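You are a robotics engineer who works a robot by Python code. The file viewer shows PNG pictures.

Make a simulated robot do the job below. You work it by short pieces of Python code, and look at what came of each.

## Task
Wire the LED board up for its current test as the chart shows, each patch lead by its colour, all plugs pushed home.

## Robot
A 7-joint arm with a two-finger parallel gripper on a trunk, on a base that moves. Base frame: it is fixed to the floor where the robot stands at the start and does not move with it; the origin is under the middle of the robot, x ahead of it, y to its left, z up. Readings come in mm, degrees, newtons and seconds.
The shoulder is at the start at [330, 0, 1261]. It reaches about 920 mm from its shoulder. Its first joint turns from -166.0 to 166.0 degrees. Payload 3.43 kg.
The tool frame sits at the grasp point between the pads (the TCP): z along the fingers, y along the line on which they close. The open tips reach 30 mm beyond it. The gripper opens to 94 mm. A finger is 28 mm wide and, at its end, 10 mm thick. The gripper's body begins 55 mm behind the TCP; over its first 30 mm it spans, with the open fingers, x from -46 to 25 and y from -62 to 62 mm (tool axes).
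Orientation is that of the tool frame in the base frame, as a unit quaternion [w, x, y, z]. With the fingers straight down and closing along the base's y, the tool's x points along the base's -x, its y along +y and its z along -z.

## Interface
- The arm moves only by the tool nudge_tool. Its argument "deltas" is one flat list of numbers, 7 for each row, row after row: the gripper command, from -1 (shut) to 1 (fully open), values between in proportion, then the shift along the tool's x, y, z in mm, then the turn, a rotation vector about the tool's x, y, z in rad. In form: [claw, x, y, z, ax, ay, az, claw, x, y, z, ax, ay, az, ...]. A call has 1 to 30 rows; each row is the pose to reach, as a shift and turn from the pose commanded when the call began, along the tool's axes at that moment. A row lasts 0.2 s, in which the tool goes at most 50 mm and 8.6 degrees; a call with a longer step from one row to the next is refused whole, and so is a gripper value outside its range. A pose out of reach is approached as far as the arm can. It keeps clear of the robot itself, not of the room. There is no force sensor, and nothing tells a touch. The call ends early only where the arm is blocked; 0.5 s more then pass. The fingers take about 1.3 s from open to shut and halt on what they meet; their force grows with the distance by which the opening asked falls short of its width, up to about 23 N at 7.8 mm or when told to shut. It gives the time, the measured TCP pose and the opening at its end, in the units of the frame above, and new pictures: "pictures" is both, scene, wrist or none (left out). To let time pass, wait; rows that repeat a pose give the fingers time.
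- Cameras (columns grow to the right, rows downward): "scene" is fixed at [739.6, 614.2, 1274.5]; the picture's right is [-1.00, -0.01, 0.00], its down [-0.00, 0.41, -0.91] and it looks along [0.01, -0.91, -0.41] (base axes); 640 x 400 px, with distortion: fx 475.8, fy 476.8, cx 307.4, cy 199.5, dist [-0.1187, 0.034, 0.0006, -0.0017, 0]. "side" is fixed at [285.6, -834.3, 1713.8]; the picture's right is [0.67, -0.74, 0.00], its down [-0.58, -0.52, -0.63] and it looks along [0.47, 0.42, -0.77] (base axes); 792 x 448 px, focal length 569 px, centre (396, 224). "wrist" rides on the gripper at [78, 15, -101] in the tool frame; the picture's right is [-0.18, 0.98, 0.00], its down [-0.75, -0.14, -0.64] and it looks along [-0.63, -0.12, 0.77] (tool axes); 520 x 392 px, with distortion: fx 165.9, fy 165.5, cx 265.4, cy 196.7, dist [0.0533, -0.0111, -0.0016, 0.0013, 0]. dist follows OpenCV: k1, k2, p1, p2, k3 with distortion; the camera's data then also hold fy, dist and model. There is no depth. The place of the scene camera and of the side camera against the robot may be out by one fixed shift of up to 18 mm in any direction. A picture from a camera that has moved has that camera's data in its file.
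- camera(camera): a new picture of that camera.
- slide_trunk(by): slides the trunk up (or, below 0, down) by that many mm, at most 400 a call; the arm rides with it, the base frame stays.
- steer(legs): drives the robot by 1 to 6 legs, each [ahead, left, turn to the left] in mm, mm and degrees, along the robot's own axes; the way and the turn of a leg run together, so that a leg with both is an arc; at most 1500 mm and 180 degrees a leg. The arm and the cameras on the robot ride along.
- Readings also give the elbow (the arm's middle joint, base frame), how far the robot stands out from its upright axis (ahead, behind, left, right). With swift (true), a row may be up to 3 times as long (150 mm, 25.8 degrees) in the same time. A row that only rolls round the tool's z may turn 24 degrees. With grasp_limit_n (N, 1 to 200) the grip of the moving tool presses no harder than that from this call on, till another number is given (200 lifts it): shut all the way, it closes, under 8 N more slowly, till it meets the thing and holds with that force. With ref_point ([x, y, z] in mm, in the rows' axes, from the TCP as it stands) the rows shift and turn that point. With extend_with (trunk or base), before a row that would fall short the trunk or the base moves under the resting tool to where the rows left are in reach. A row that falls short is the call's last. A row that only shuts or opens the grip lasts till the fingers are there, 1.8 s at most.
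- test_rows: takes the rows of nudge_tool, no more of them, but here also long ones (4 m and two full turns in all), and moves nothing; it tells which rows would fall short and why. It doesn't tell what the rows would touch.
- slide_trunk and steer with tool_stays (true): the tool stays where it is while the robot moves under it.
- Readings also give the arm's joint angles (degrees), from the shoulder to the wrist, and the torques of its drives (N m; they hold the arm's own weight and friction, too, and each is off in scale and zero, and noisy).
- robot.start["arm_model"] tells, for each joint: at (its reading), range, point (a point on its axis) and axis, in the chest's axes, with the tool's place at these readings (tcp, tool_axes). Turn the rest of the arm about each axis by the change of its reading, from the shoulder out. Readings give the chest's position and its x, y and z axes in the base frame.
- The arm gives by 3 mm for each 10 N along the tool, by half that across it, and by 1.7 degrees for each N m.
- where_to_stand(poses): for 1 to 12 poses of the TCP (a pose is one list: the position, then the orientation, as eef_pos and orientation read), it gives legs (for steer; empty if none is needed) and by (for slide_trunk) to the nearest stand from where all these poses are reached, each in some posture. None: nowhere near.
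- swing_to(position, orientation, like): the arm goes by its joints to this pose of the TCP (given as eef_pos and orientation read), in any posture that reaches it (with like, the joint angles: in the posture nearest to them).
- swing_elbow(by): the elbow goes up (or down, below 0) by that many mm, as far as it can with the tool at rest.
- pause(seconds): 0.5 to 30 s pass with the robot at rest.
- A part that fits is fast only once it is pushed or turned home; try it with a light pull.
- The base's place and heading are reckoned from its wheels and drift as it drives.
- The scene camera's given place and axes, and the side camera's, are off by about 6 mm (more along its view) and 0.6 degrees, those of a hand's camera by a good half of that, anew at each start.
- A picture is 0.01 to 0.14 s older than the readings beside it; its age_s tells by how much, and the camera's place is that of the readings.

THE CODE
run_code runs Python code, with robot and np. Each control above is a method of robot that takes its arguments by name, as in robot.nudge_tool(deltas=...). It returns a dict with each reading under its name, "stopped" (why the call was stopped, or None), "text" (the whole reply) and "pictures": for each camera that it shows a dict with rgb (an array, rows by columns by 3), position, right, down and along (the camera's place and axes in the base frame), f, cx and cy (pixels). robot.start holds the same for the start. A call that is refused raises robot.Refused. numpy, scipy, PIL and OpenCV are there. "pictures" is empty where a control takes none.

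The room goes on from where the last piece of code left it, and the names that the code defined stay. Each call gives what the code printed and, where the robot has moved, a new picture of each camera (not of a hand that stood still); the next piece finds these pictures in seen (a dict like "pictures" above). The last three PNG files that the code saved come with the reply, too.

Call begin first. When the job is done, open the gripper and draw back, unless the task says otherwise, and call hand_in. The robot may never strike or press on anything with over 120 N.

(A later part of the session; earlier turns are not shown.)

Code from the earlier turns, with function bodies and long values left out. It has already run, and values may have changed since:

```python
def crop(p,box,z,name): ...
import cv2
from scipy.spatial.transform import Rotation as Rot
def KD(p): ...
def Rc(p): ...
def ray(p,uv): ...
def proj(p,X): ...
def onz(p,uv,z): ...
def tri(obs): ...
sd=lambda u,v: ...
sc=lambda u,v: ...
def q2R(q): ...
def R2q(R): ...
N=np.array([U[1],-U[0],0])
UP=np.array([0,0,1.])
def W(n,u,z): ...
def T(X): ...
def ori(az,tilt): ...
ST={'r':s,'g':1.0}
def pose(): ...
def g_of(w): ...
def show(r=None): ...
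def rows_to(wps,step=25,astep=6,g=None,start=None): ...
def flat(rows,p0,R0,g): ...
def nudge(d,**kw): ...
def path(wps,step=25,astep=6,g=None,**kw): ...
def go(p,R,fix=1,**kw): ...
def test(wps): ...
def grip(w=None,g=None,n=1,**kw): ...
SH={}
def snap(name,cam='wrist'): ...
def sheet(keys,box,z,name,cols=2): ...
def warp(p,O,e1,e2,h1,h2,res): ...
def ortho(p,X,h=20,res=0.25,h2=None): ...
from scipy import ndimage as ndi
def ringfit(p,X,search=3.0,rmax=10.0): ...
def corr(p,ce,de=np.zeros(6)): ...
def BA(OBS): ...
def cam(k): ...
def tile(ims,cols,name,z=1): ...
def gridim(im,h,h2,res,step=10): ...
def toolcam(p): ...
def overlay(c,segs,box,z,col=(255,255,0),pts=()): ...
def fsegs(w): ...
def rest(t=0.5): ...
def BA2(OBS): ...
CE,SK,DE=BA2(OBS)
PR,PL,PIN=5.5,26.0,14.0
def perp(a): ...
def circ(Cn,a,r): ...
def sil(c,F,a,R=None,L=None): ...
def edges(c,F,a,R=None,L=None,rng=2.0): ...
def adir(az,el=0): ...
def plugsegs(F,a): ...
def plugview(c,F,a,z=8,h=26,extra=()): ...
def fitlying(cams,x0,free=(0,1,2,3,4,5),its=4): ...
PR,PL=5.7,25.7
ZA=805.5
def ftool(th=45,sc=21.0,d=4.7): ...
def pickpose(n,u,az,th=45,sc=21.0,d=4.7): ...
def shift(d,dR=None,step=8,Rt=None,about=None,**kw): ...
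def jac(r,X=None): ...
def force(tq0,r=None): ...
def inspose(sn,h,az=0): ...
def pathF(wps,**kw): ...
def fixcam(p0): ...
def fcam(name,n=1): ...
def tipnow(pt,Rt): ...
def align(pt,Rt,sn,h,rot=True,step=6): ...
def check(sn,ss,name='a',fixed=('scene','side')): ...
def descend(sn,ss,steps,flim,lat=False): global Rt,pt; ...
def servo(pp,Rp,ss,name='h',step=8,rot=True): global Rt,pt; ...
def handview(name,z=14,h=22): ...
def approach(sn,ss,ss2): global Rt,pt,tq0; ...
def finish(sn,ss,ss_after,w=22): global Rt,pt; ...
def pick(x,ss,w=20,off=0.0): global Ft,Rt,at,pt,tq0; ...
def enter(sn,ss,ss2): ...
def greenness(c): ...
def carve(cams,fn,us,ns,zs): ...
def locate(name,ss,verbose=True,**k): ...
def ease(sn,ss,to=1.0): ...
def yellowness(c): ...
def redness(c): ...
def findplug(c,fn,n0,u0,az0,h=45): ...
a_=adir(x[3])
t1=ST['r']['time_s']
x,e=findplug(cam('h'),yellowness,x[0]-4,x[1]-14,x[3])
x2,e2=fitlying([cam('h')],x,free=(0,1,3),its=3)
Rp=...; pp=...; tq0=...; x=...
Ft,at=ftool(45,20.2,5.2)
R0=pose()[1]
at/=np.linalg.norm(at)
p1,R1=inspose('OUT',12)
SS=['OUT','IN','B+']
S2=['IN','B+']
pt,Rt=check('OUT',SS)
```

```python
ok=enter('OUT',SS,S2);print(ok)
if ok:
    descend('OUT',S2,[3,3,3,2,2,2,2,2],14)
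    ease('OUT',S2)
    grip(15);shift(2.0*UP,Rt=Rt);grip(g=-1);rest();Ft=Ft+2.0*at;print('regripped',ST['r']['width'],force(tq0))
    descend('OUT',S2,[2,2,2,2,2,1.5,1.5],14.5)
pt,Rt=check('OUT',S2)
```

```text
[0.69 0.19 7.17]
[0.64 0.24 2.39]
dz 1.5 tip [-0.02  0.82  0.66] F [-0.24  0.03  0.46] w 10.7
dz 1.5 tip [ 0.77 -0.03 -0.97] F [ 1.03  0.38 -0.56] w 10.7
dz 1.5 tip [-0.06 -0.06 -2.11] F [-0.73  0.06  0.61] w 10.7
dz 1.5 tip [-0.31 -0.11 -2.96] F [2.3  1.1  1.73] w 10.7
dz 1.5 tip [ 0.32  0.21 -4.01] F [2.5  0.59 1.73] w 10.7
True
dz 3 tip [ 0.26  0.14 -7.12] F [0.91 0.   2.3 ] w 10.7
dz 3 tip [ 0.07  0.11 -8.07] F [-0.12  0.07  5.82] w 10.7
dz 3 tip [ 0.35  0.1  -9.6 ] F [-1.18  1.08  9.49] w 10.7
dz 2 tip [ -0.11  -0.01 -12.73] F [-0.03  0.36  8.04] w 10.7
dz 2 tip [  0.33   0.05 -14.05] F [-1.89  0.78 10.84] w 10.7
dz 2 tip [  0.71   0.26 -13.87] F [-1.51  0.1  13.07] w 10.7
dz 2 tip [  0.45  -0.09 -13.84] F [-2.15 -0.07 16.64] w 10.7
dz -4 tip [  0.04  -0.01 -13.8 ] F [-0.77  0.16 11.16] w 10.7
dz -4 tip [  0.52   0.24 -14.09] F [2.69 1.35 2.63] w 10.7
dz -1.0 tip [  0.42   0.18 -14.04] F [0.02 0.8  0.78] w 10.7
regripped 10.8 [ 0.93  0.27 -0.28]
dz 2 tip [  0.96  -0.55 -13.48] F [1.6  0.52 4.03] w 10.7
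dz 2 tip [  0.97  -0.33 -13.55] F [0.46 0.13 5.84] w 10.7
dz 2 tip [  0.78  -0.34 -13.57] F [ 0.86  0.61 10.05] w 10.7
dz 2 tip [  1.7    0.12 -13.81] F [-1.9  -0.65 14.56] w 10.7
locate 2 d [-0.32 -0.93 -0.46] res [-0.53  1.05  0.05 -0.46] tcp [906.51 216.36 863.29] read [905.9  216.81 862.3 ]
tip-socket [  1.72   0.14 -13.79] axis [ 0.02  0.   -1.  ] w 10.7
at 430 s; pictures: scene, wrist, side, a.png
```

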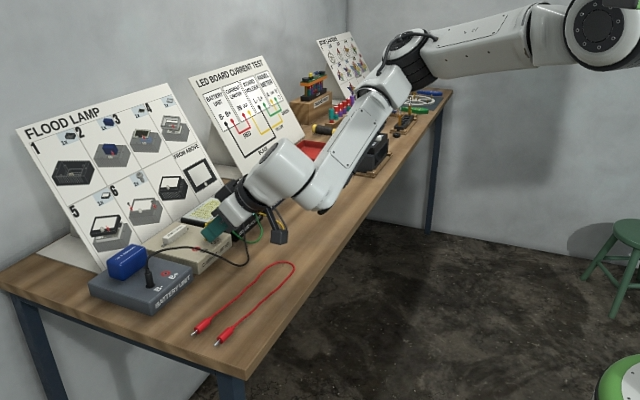

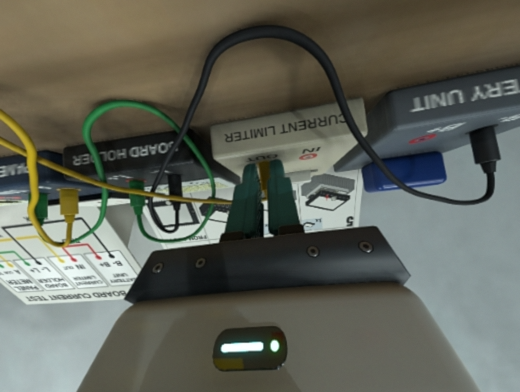

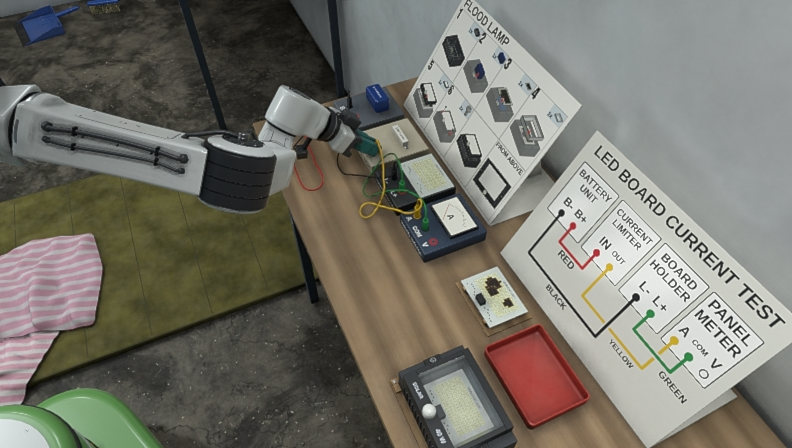

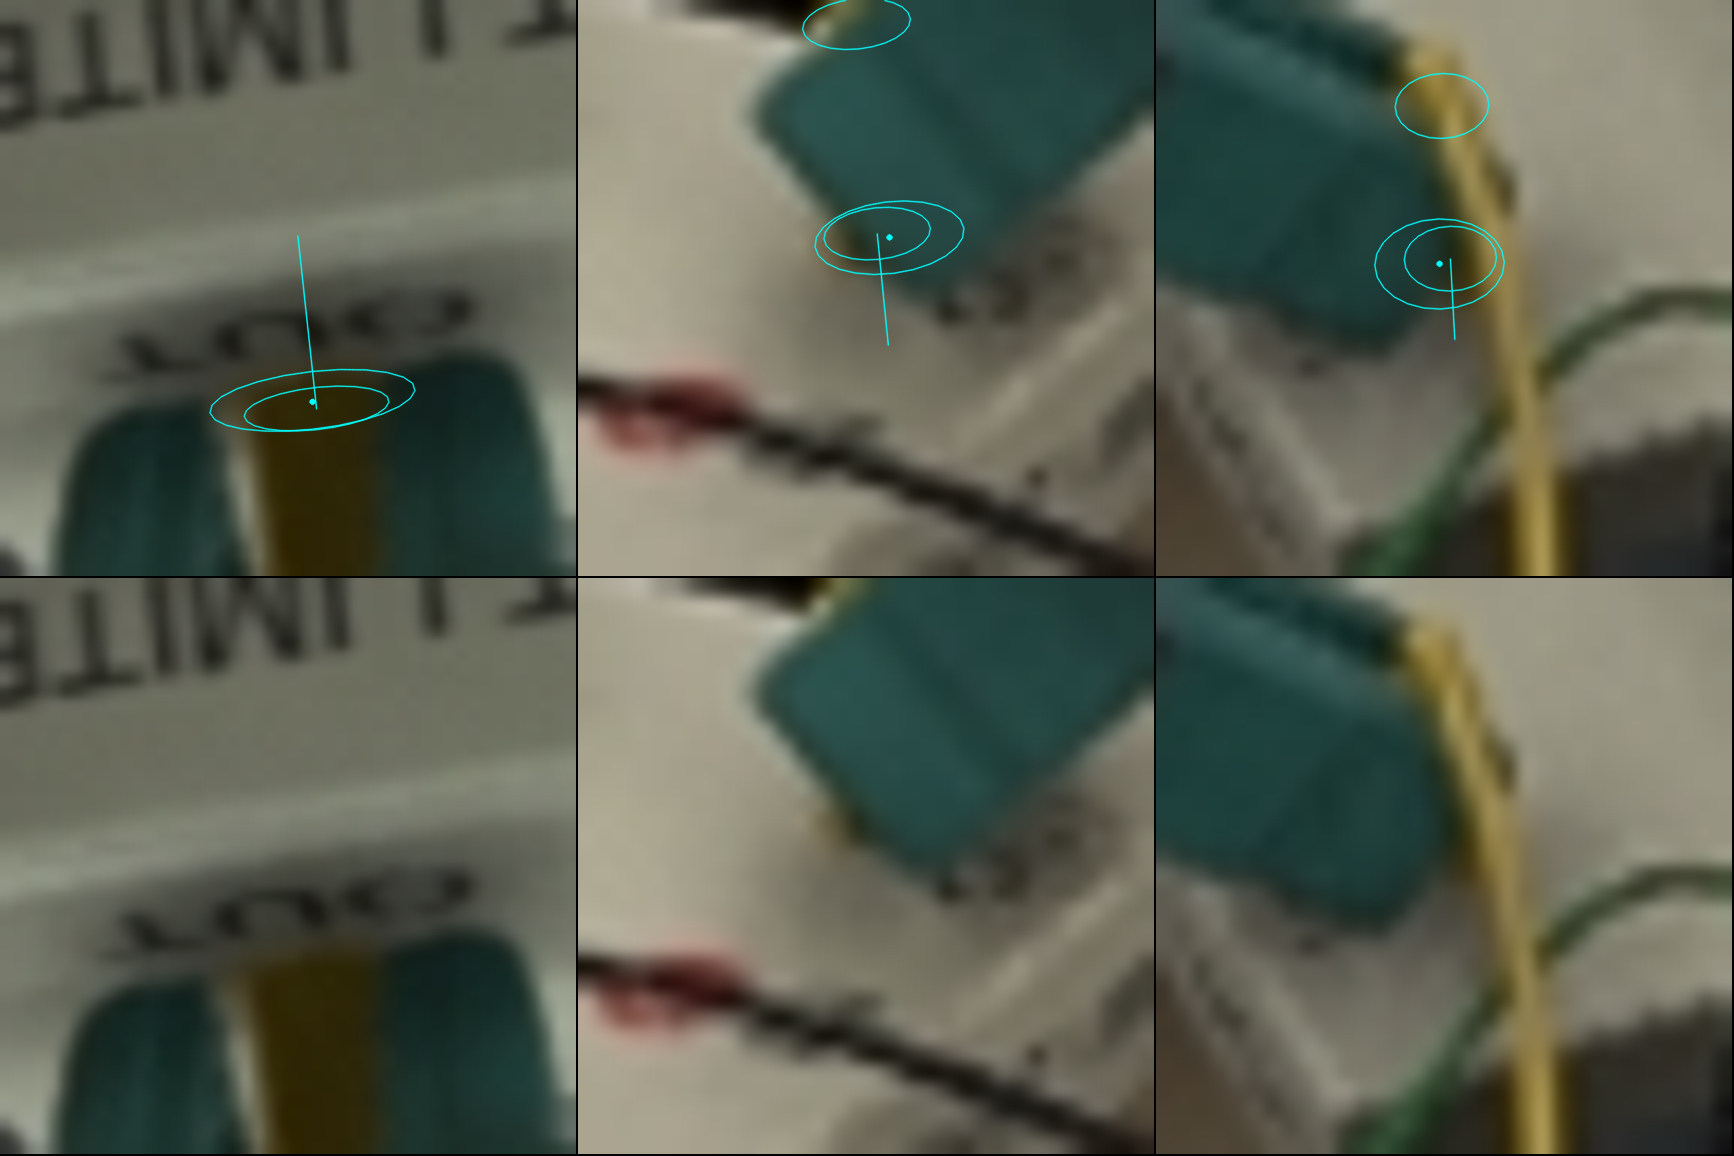

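```python
finish('OUT',S2,['IN','B+'],w=18)
p0,R0=pose()
path([(W(820,218,935),R0),(W(800,260,975),ori(0,30)),(W(800,330,965),ori(-45,0)),(W(808,355,930),ori(-95,-45))]);show()
go(W(808,358,882),ori(-95,-45),fix=0,step=15);rest();show();snap('h');pt,Rt=locate('h',['B+'])
xr2,e=findplug(cam('h'),redness,812,413,85,h=25);print(xr2,e)
xr1,e=findplug(cam('h'),redness,768,417,85,h=25);print(xr1,e)
tile([plugview(cam('h'),W(*x[:3]),adir(x[3]),10,28) for x in (xr2,xr1)],2,'b.png')
```

```text
dz -4 tip [  1.31  -0.03 -13.67] F [-2.11  0.06 10.53] w 10.7
dz -4 tip [  1.14   0.08 -13.89] F [2.3  1.37 1.12] w 10.7
dz -1.6310280310554852 tip [  0.54  -0.24 -13.69] F [ 2.18  1.45 -1.8 ] w 10.7
dz -1.2 tip [  0.7    0.01 -13.86] F [ 4.52  1.61 -5.13] w 10.7
locate 2 d [ 0.11  0.25 -0.98] res [ 0.   -0.06 -0.35 -0.19] tcp [877.3  216.53 893.09] read [877.03 218.05 893.  ]
t 442.5 tcp(n,u,z) [806.74 353.04 930.6 ] zt [ 0.07  0.7  -0.71] w 17.6 q [64.4, 60.6, -90.4, 109.0, 77.4, -56.8, 157.3] elb [503.1, -276.1, 1060.7] stopped None
t 444.2 tcp(n,u,z) [808.76 358.7  880.3 ] zt [ 0.06  0.71 -0.71] w 17.6 q [63.5, 56.8, -93.1, 103.8, 76.0, -53.6, 152.6] elb [503.7, -259.2, 1039.6] stopped None
locate 1 d [0.41 0.27 0.08] res [ 0.03 -0.05] tcp [808.71 358.75 880.48] read [808.76 358.7  880.3 ]
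[813.92 426.05 805.5   83.53   5.7   25.7 ] 0.31443495649465303
[770.   429.41 805.5   89.91   5.7   25.7 ] 0.3953835982120809
at 444 s; pictures: scene, wrist, side, a.png, b.png
```

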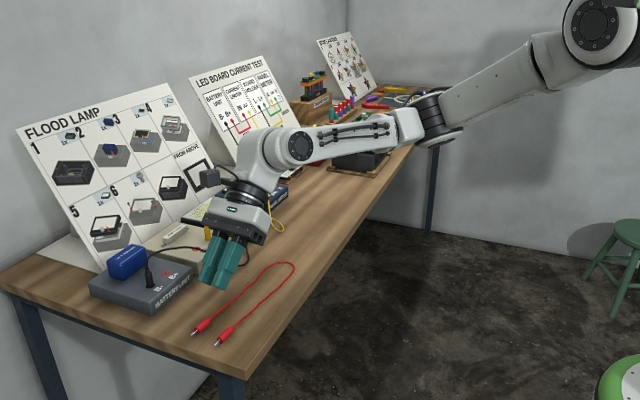

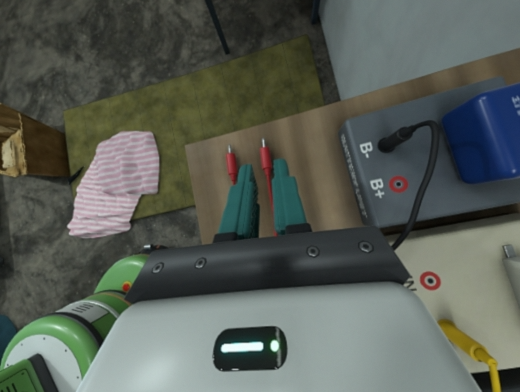

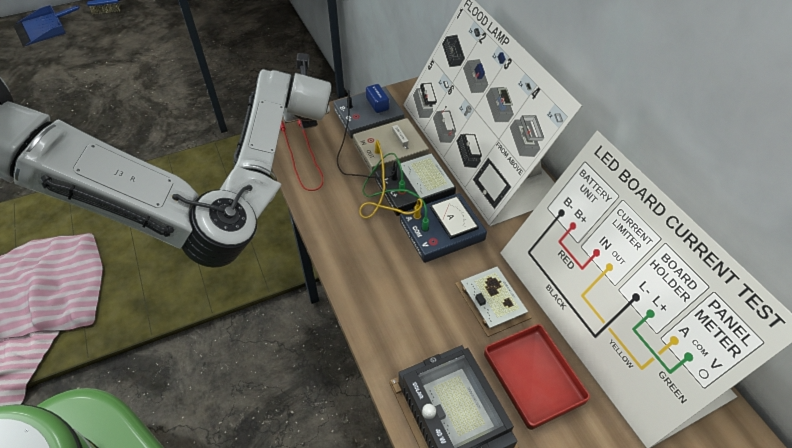

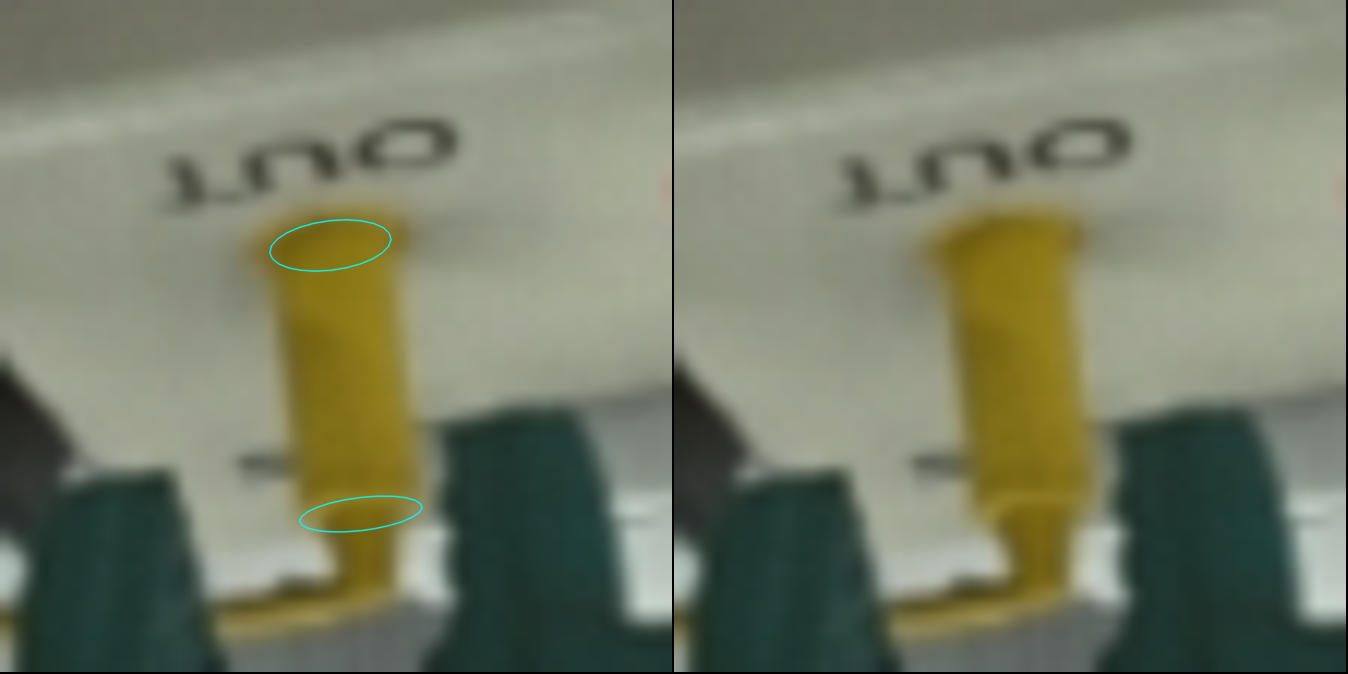

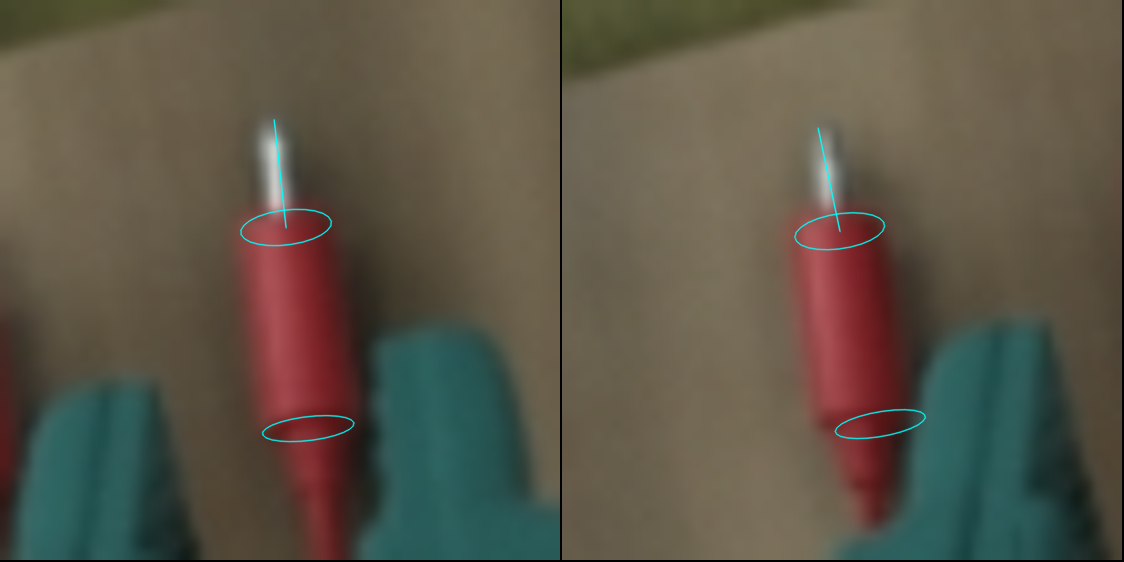

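```python
r=robot.swing_elbow(by=80);ST['r']=r;rest();show();snap('h');pt,Rt=locate('h',['B+','IN'])
xr2[3]=84.5;xr2[1]=426.3
pick(xr2,['B+'],w=21)
```

```text
t 445.7 tcp(n,u,z) [809.95 358.46 880.3 ] zt [ 0.06  0.7  -0.71] w 17.6 q [61.5, 71.2, -105.5, 104.2, 84.3, -37.4, 156.5] elb [526.9, -286.1, 1115.6] stopped None
locate 2 d [0.44 0.34 0.35] res [-0.1  -0.27  0.    0.2 ] tcp [808.64 358.72 880.85] read [809.95 358.46 880.3 ]
err [ 0.51 -0.15  0.13] rot [-0.09 -0.03 -0.4 ] w 20.8
err [-0.25 -0.67 -0.9 ] rot [-0.07 -0.07  0.07] w 20.8
err [1.01 0.21 0.43] rot [-0.08 -0.02  0.16] w 20.8
F [ 0.42  0.38 -0.59]
err [-1.05 -0.28  0.08] rot [-0.12  0.04  0.19] w 20.8
F [ 0.53  0.73 -1.21]
in hand [ 4.71 -0.64 40.88] [ 0.71 -0.    0.71] w 10.4 [811.39 394.13 831.04]
w 10.4
at 455 s; pictures: scene, wrist, side, a.png
```

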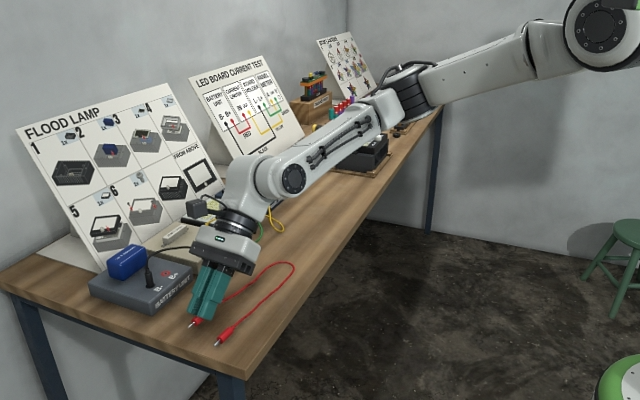

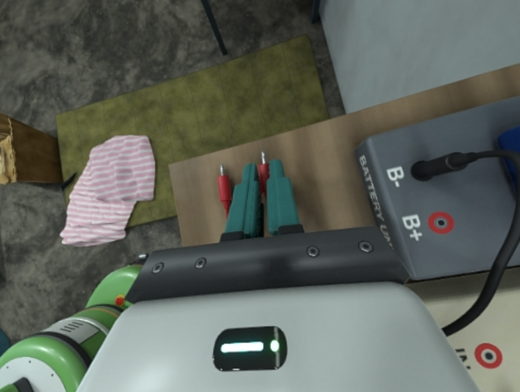

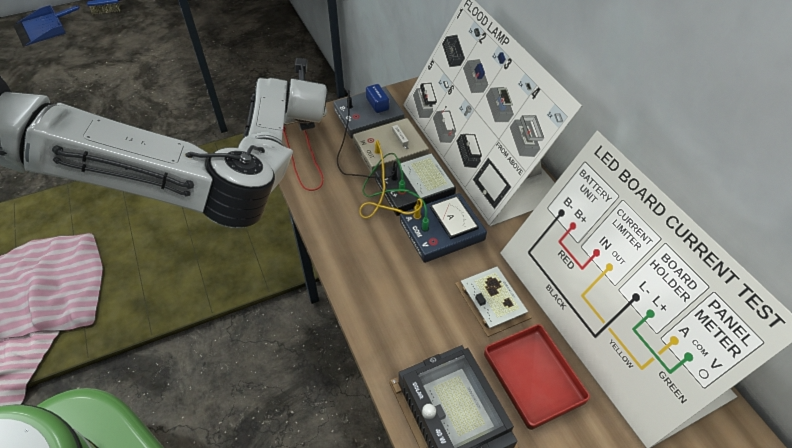

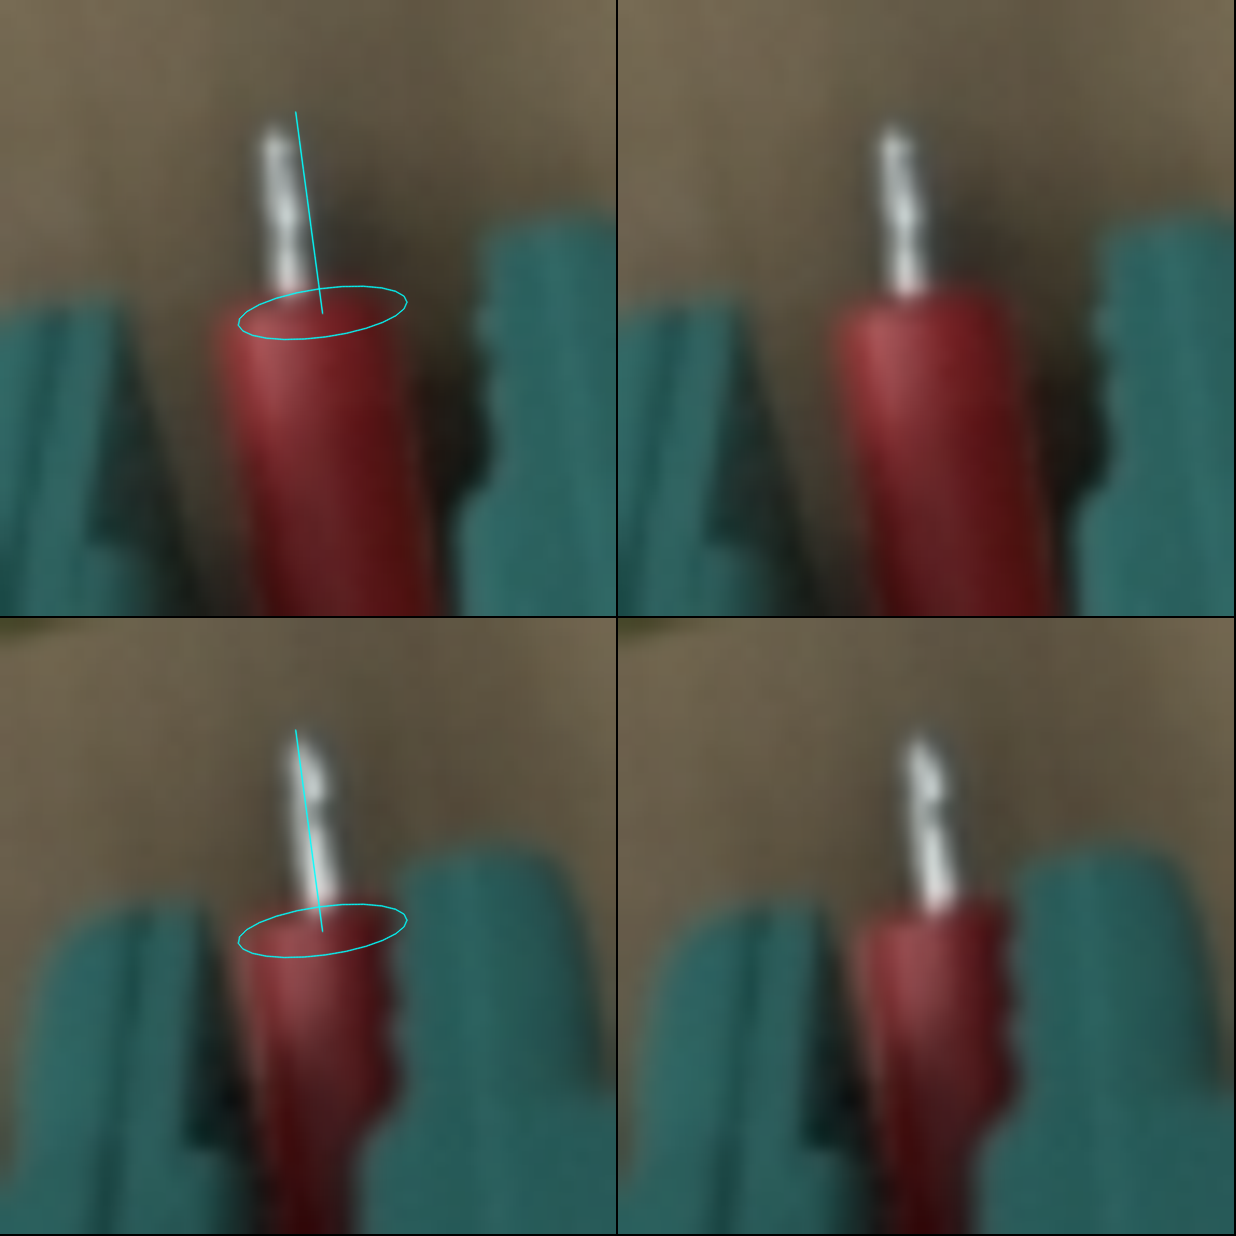

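```python
Ft=Ft-0.2*at;Ft[1]=0.8;at[1]=0.01
p1,R1=inspose('B+',7);R0=pose()[1]
pathF([(W(822,405,855),R0),(W(840,375,872),ori(-50,0))],step=10);rest();crop(fcam('scene'),(120,220,320,370),5,'c.png')
pathF([(W(865,350,866),R1)],step=10);rest();show();snap('a')
pt,Rt=locate('a',['IN'])
tile(handview('a'),2,'a.png')
crop(fcam('scene'),(120,220,320,370),5,'b.png')
```

```text
t 464.0 tcp(n,u,z) [837.45 350.31 897.1 ] zt [ 0.7  -0.   -0.71] w 10.5 q [39.9, 94.1, -128.7, 114.0, 29.4, -71.2, 123.7] elb [631.6, -211.9, 1211.9] stopped None
locate 1 d [-0.98 -1.14  0.56] res [-1.93  1.43] tcp [838.47 349.1  897.79] read [837.45 350.31 897.1 ]
at 464 s; pictures: scene, wrist, side, c.png, a.png, b.png
```

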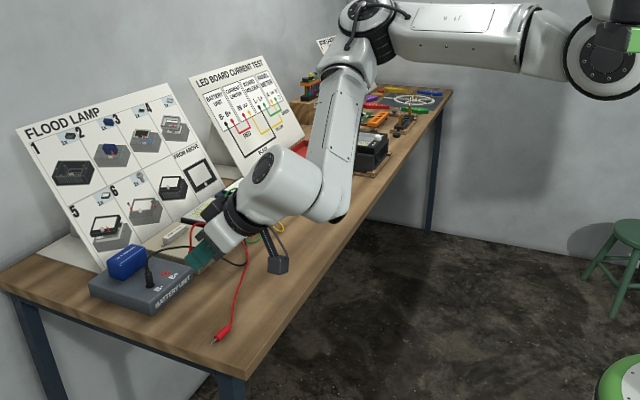

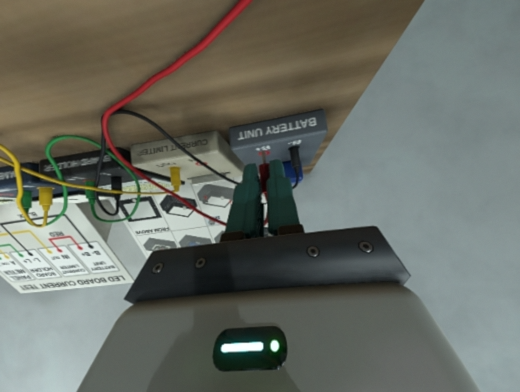

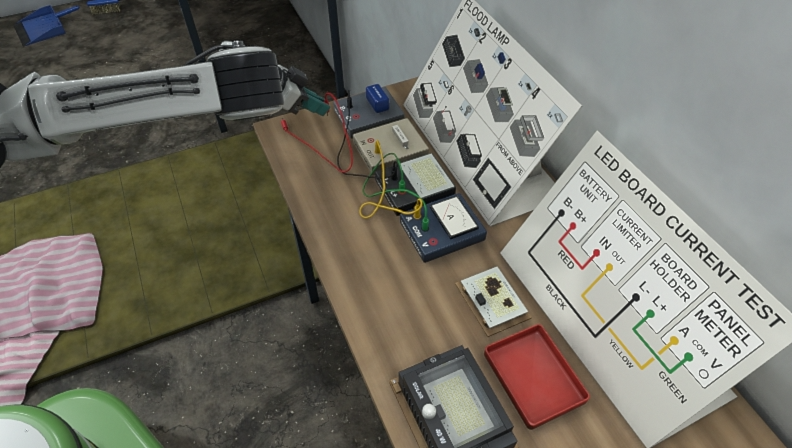

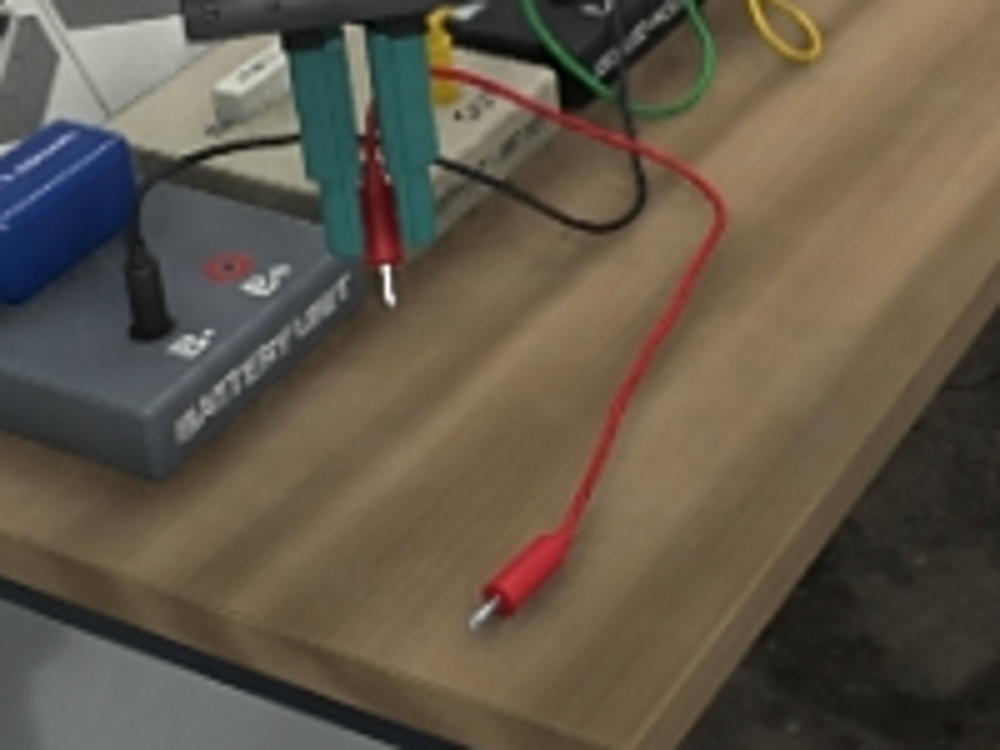

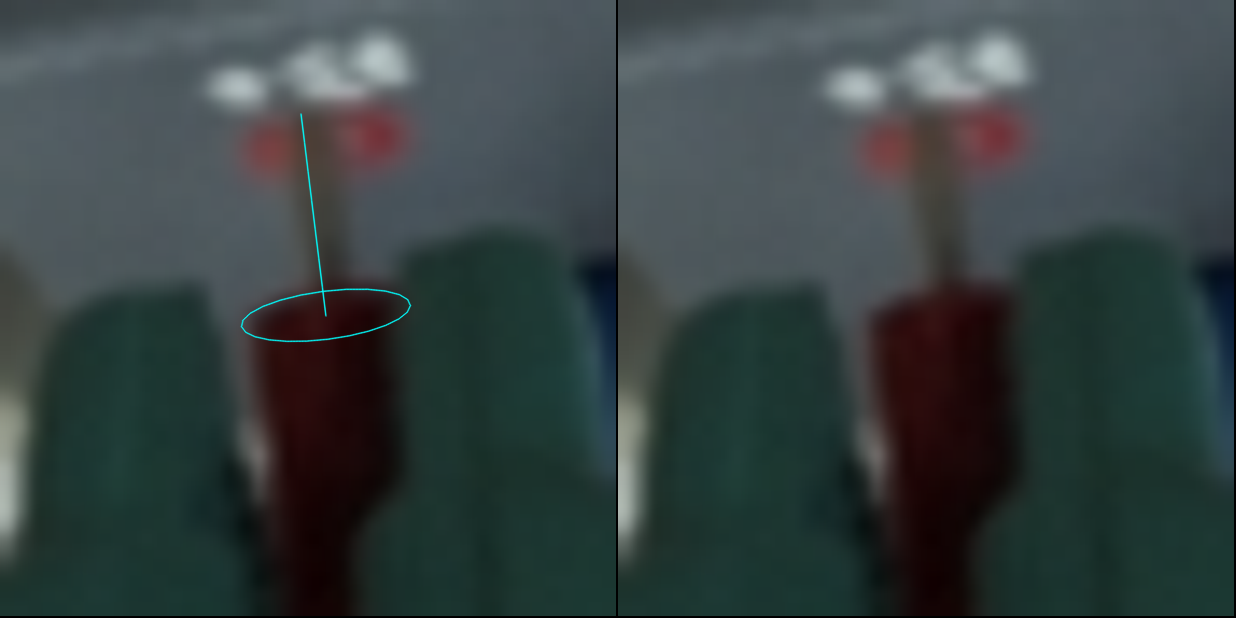

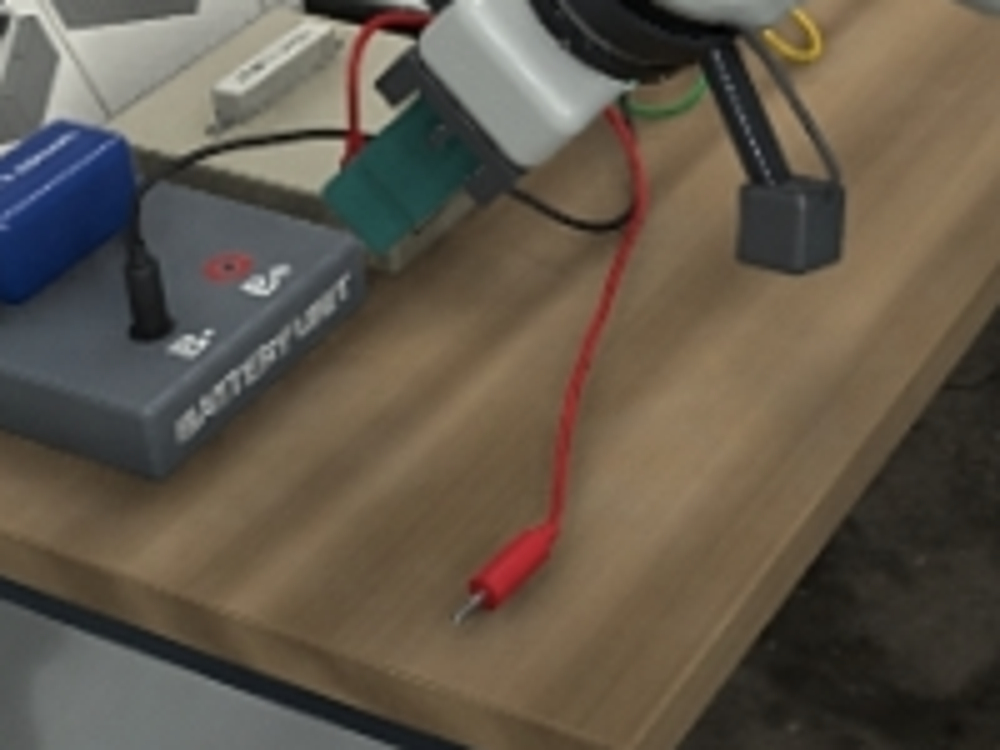

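```python
Ft[1]=1.1;at[1]=0.03;at/=np.linalg.norm(at);Ft=Ft+0.3*at
pt,Rt=locate('a',[])
dR=Rot.from_rotvec(np.cross(Rt@at,-UP)).as_matrix()
shift(SK['B+']-55*N+7*UP-tipnow(pt,Rt),dR,Rt=Rt,about=Ft+PIN*at);rest();snap('a');pt,Rt=locate('a',[])
print(T(tipnow(pt,Rt)-SK['B+']));tq0=np.array(ST['r']['joint torques'])
shift(SK['B+']+6.5*UP-tipnow(pt,Rt),Rt=Rt,step=5)
pt,Rt=check('B+',['B+','IN']);print(force(tq0))
crop(fcam('side'),(300,70,420,200),7,'b.png')
```

```text
locate 0 d [-1.    0.03 -0.09] res [] tcp [838.45 350.34 897.09] read [837.45 350.31 897.1 ]
locate 0 d [-0.75  0.64  0.03] res [] tcp [850.8  345.74 882.48] read [850.05 346.39 882.5 ]
[-55.33  -0.32   6.34]
skip IN 0.79
locate 1 d [-0.08 -0.91 -0.11] res [-0.38  0.03] tcp [908.39 346.13 884.31] read [908.15 347.34 884.4 ]
tip-socket [2.32 0.1  8.2 ] axis [ 0.01  0.01 -1.  ] w 10.4
[-1.23 -0.19  0.67]
at 471 s; pictures: scene, wrist, side, a.png, b.png
```

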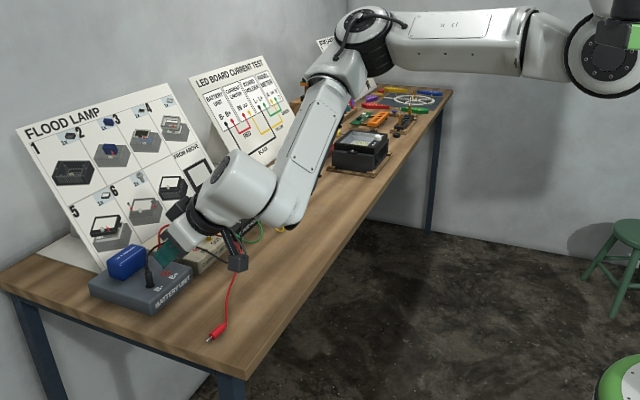

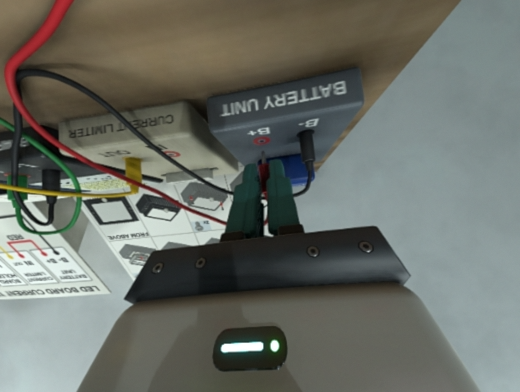

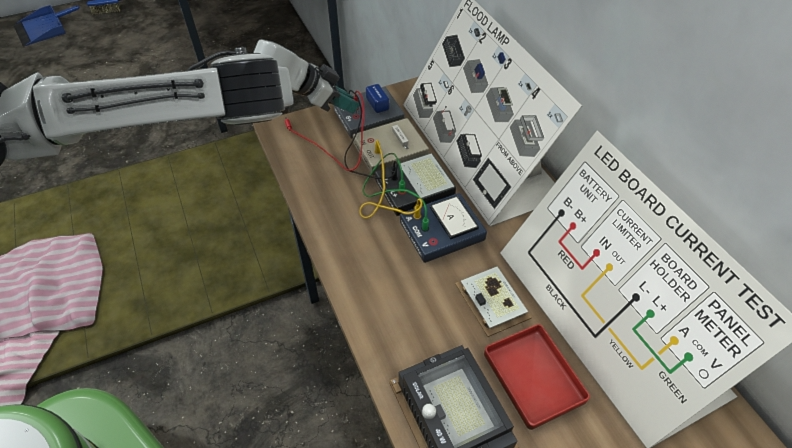

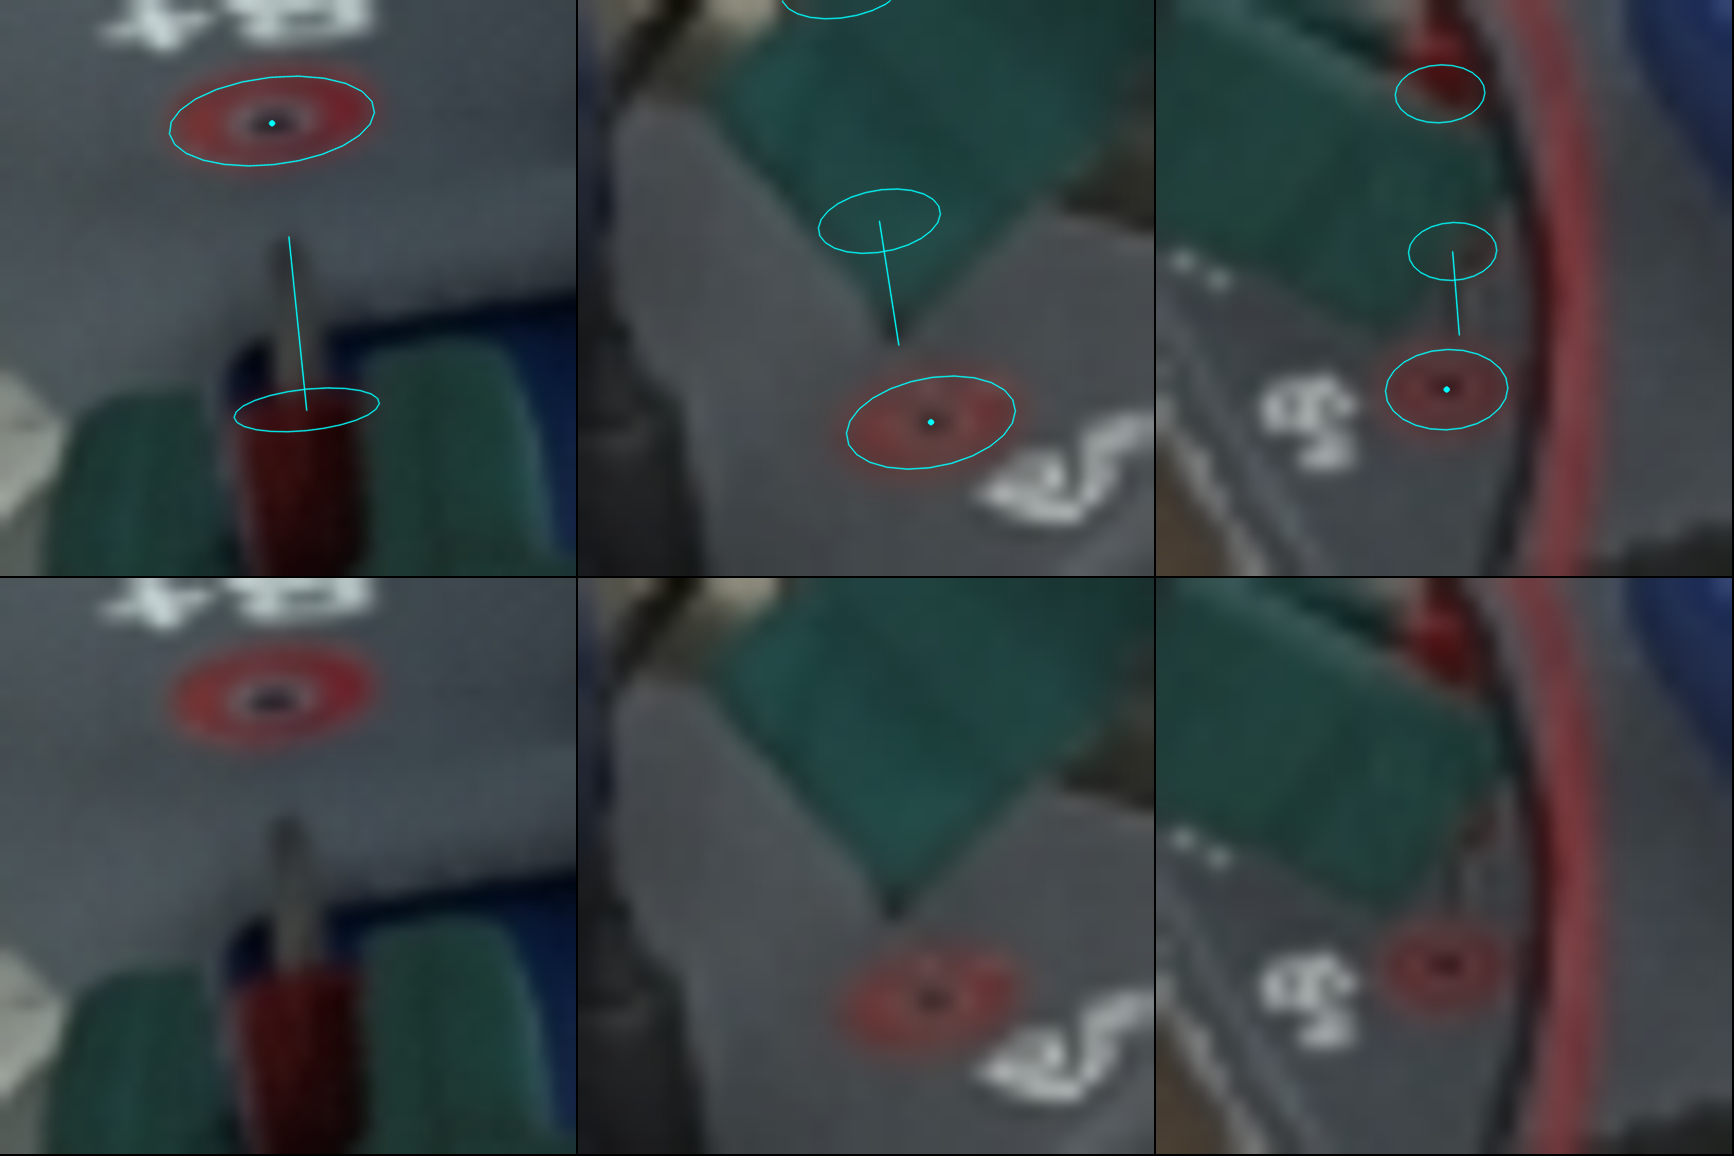

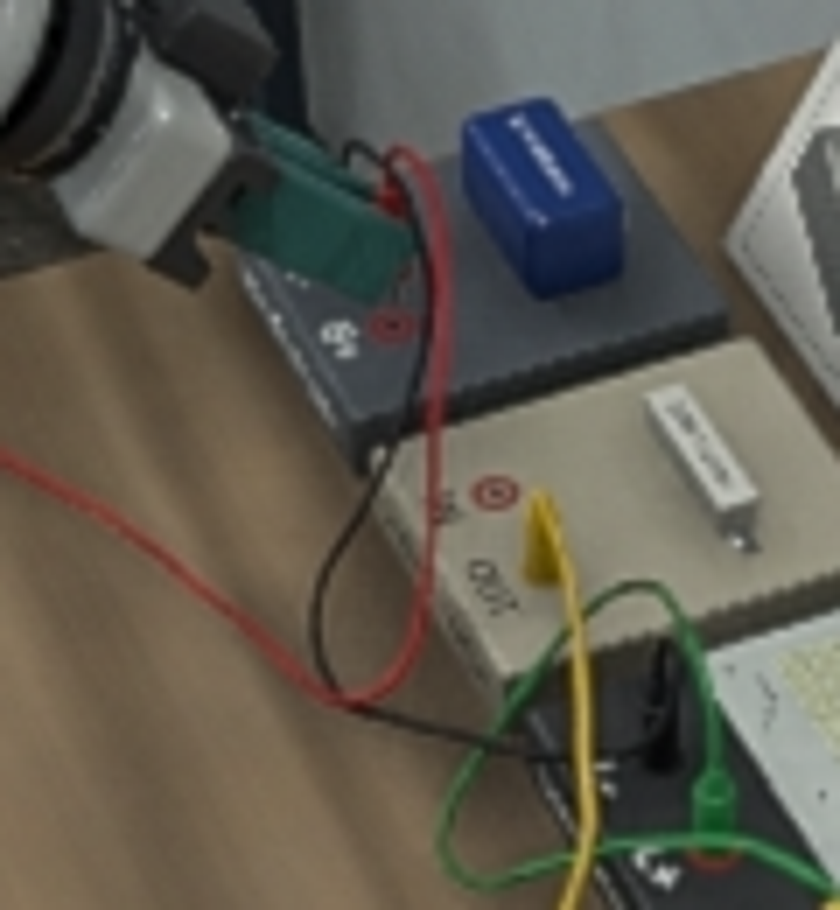

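```python
def enter1(sn,ss,S2):
    global pt,Rt,tq0
    align(pt,Rt,sn,6);rest();snap('a');pt,Rt=locate('a',ss,False);print(T(tipnow(pt,Rt)-SK[sn]))
    align(pt,Rt,sn,4,rot=False);rest();snap('a');pt,Rt=locate('a',ss,False);e=T(tipnow(pt,Rt)-SK[sn]);print(e)
    tq0=np.array(ST['r']['joint torques'])
    shift(W(-0.6*e[0],-0.6*e[1],1.5-e[2]),Rt=Rt)
    descend(sn,S2,[1.5,1.5,1.5,1.5],5)
enter1('B+',['B+'],[])
pt,Rt=check('B+',[])
```

```text
[ 0.4  -0.26  5.81]
[ 0.27 -0.51  4.01]
dz 1.5 tip [-0.81  1.4   0.13] F [ 0.33  0.34 -0.43] w 10.4
dz 1.5 tip [-0.53  0.82 -1.57] F [ 0.91  0.05 -0.95] w 10.4
dz 1.5 tip [ 0.01  0.67 -3.73] F [ 0.01 -0.91  1.34] w 10.4
dz 1.5 tip [-0.06  0.21 -4.26] F [-0.97 -0.93  3.23] w 10.4
locate 0 d [ 0.68  0.2  -0.97] res [] tcp [906.47 346.98 872.11] read [907.15 347.13 871.2 ]
tip-socket [-0.06  0.22 -4.26] axis [-0.   -0.01 -1.  ] w 10.4
at 481 s; pictures: scene, wrist, side, a.png
```

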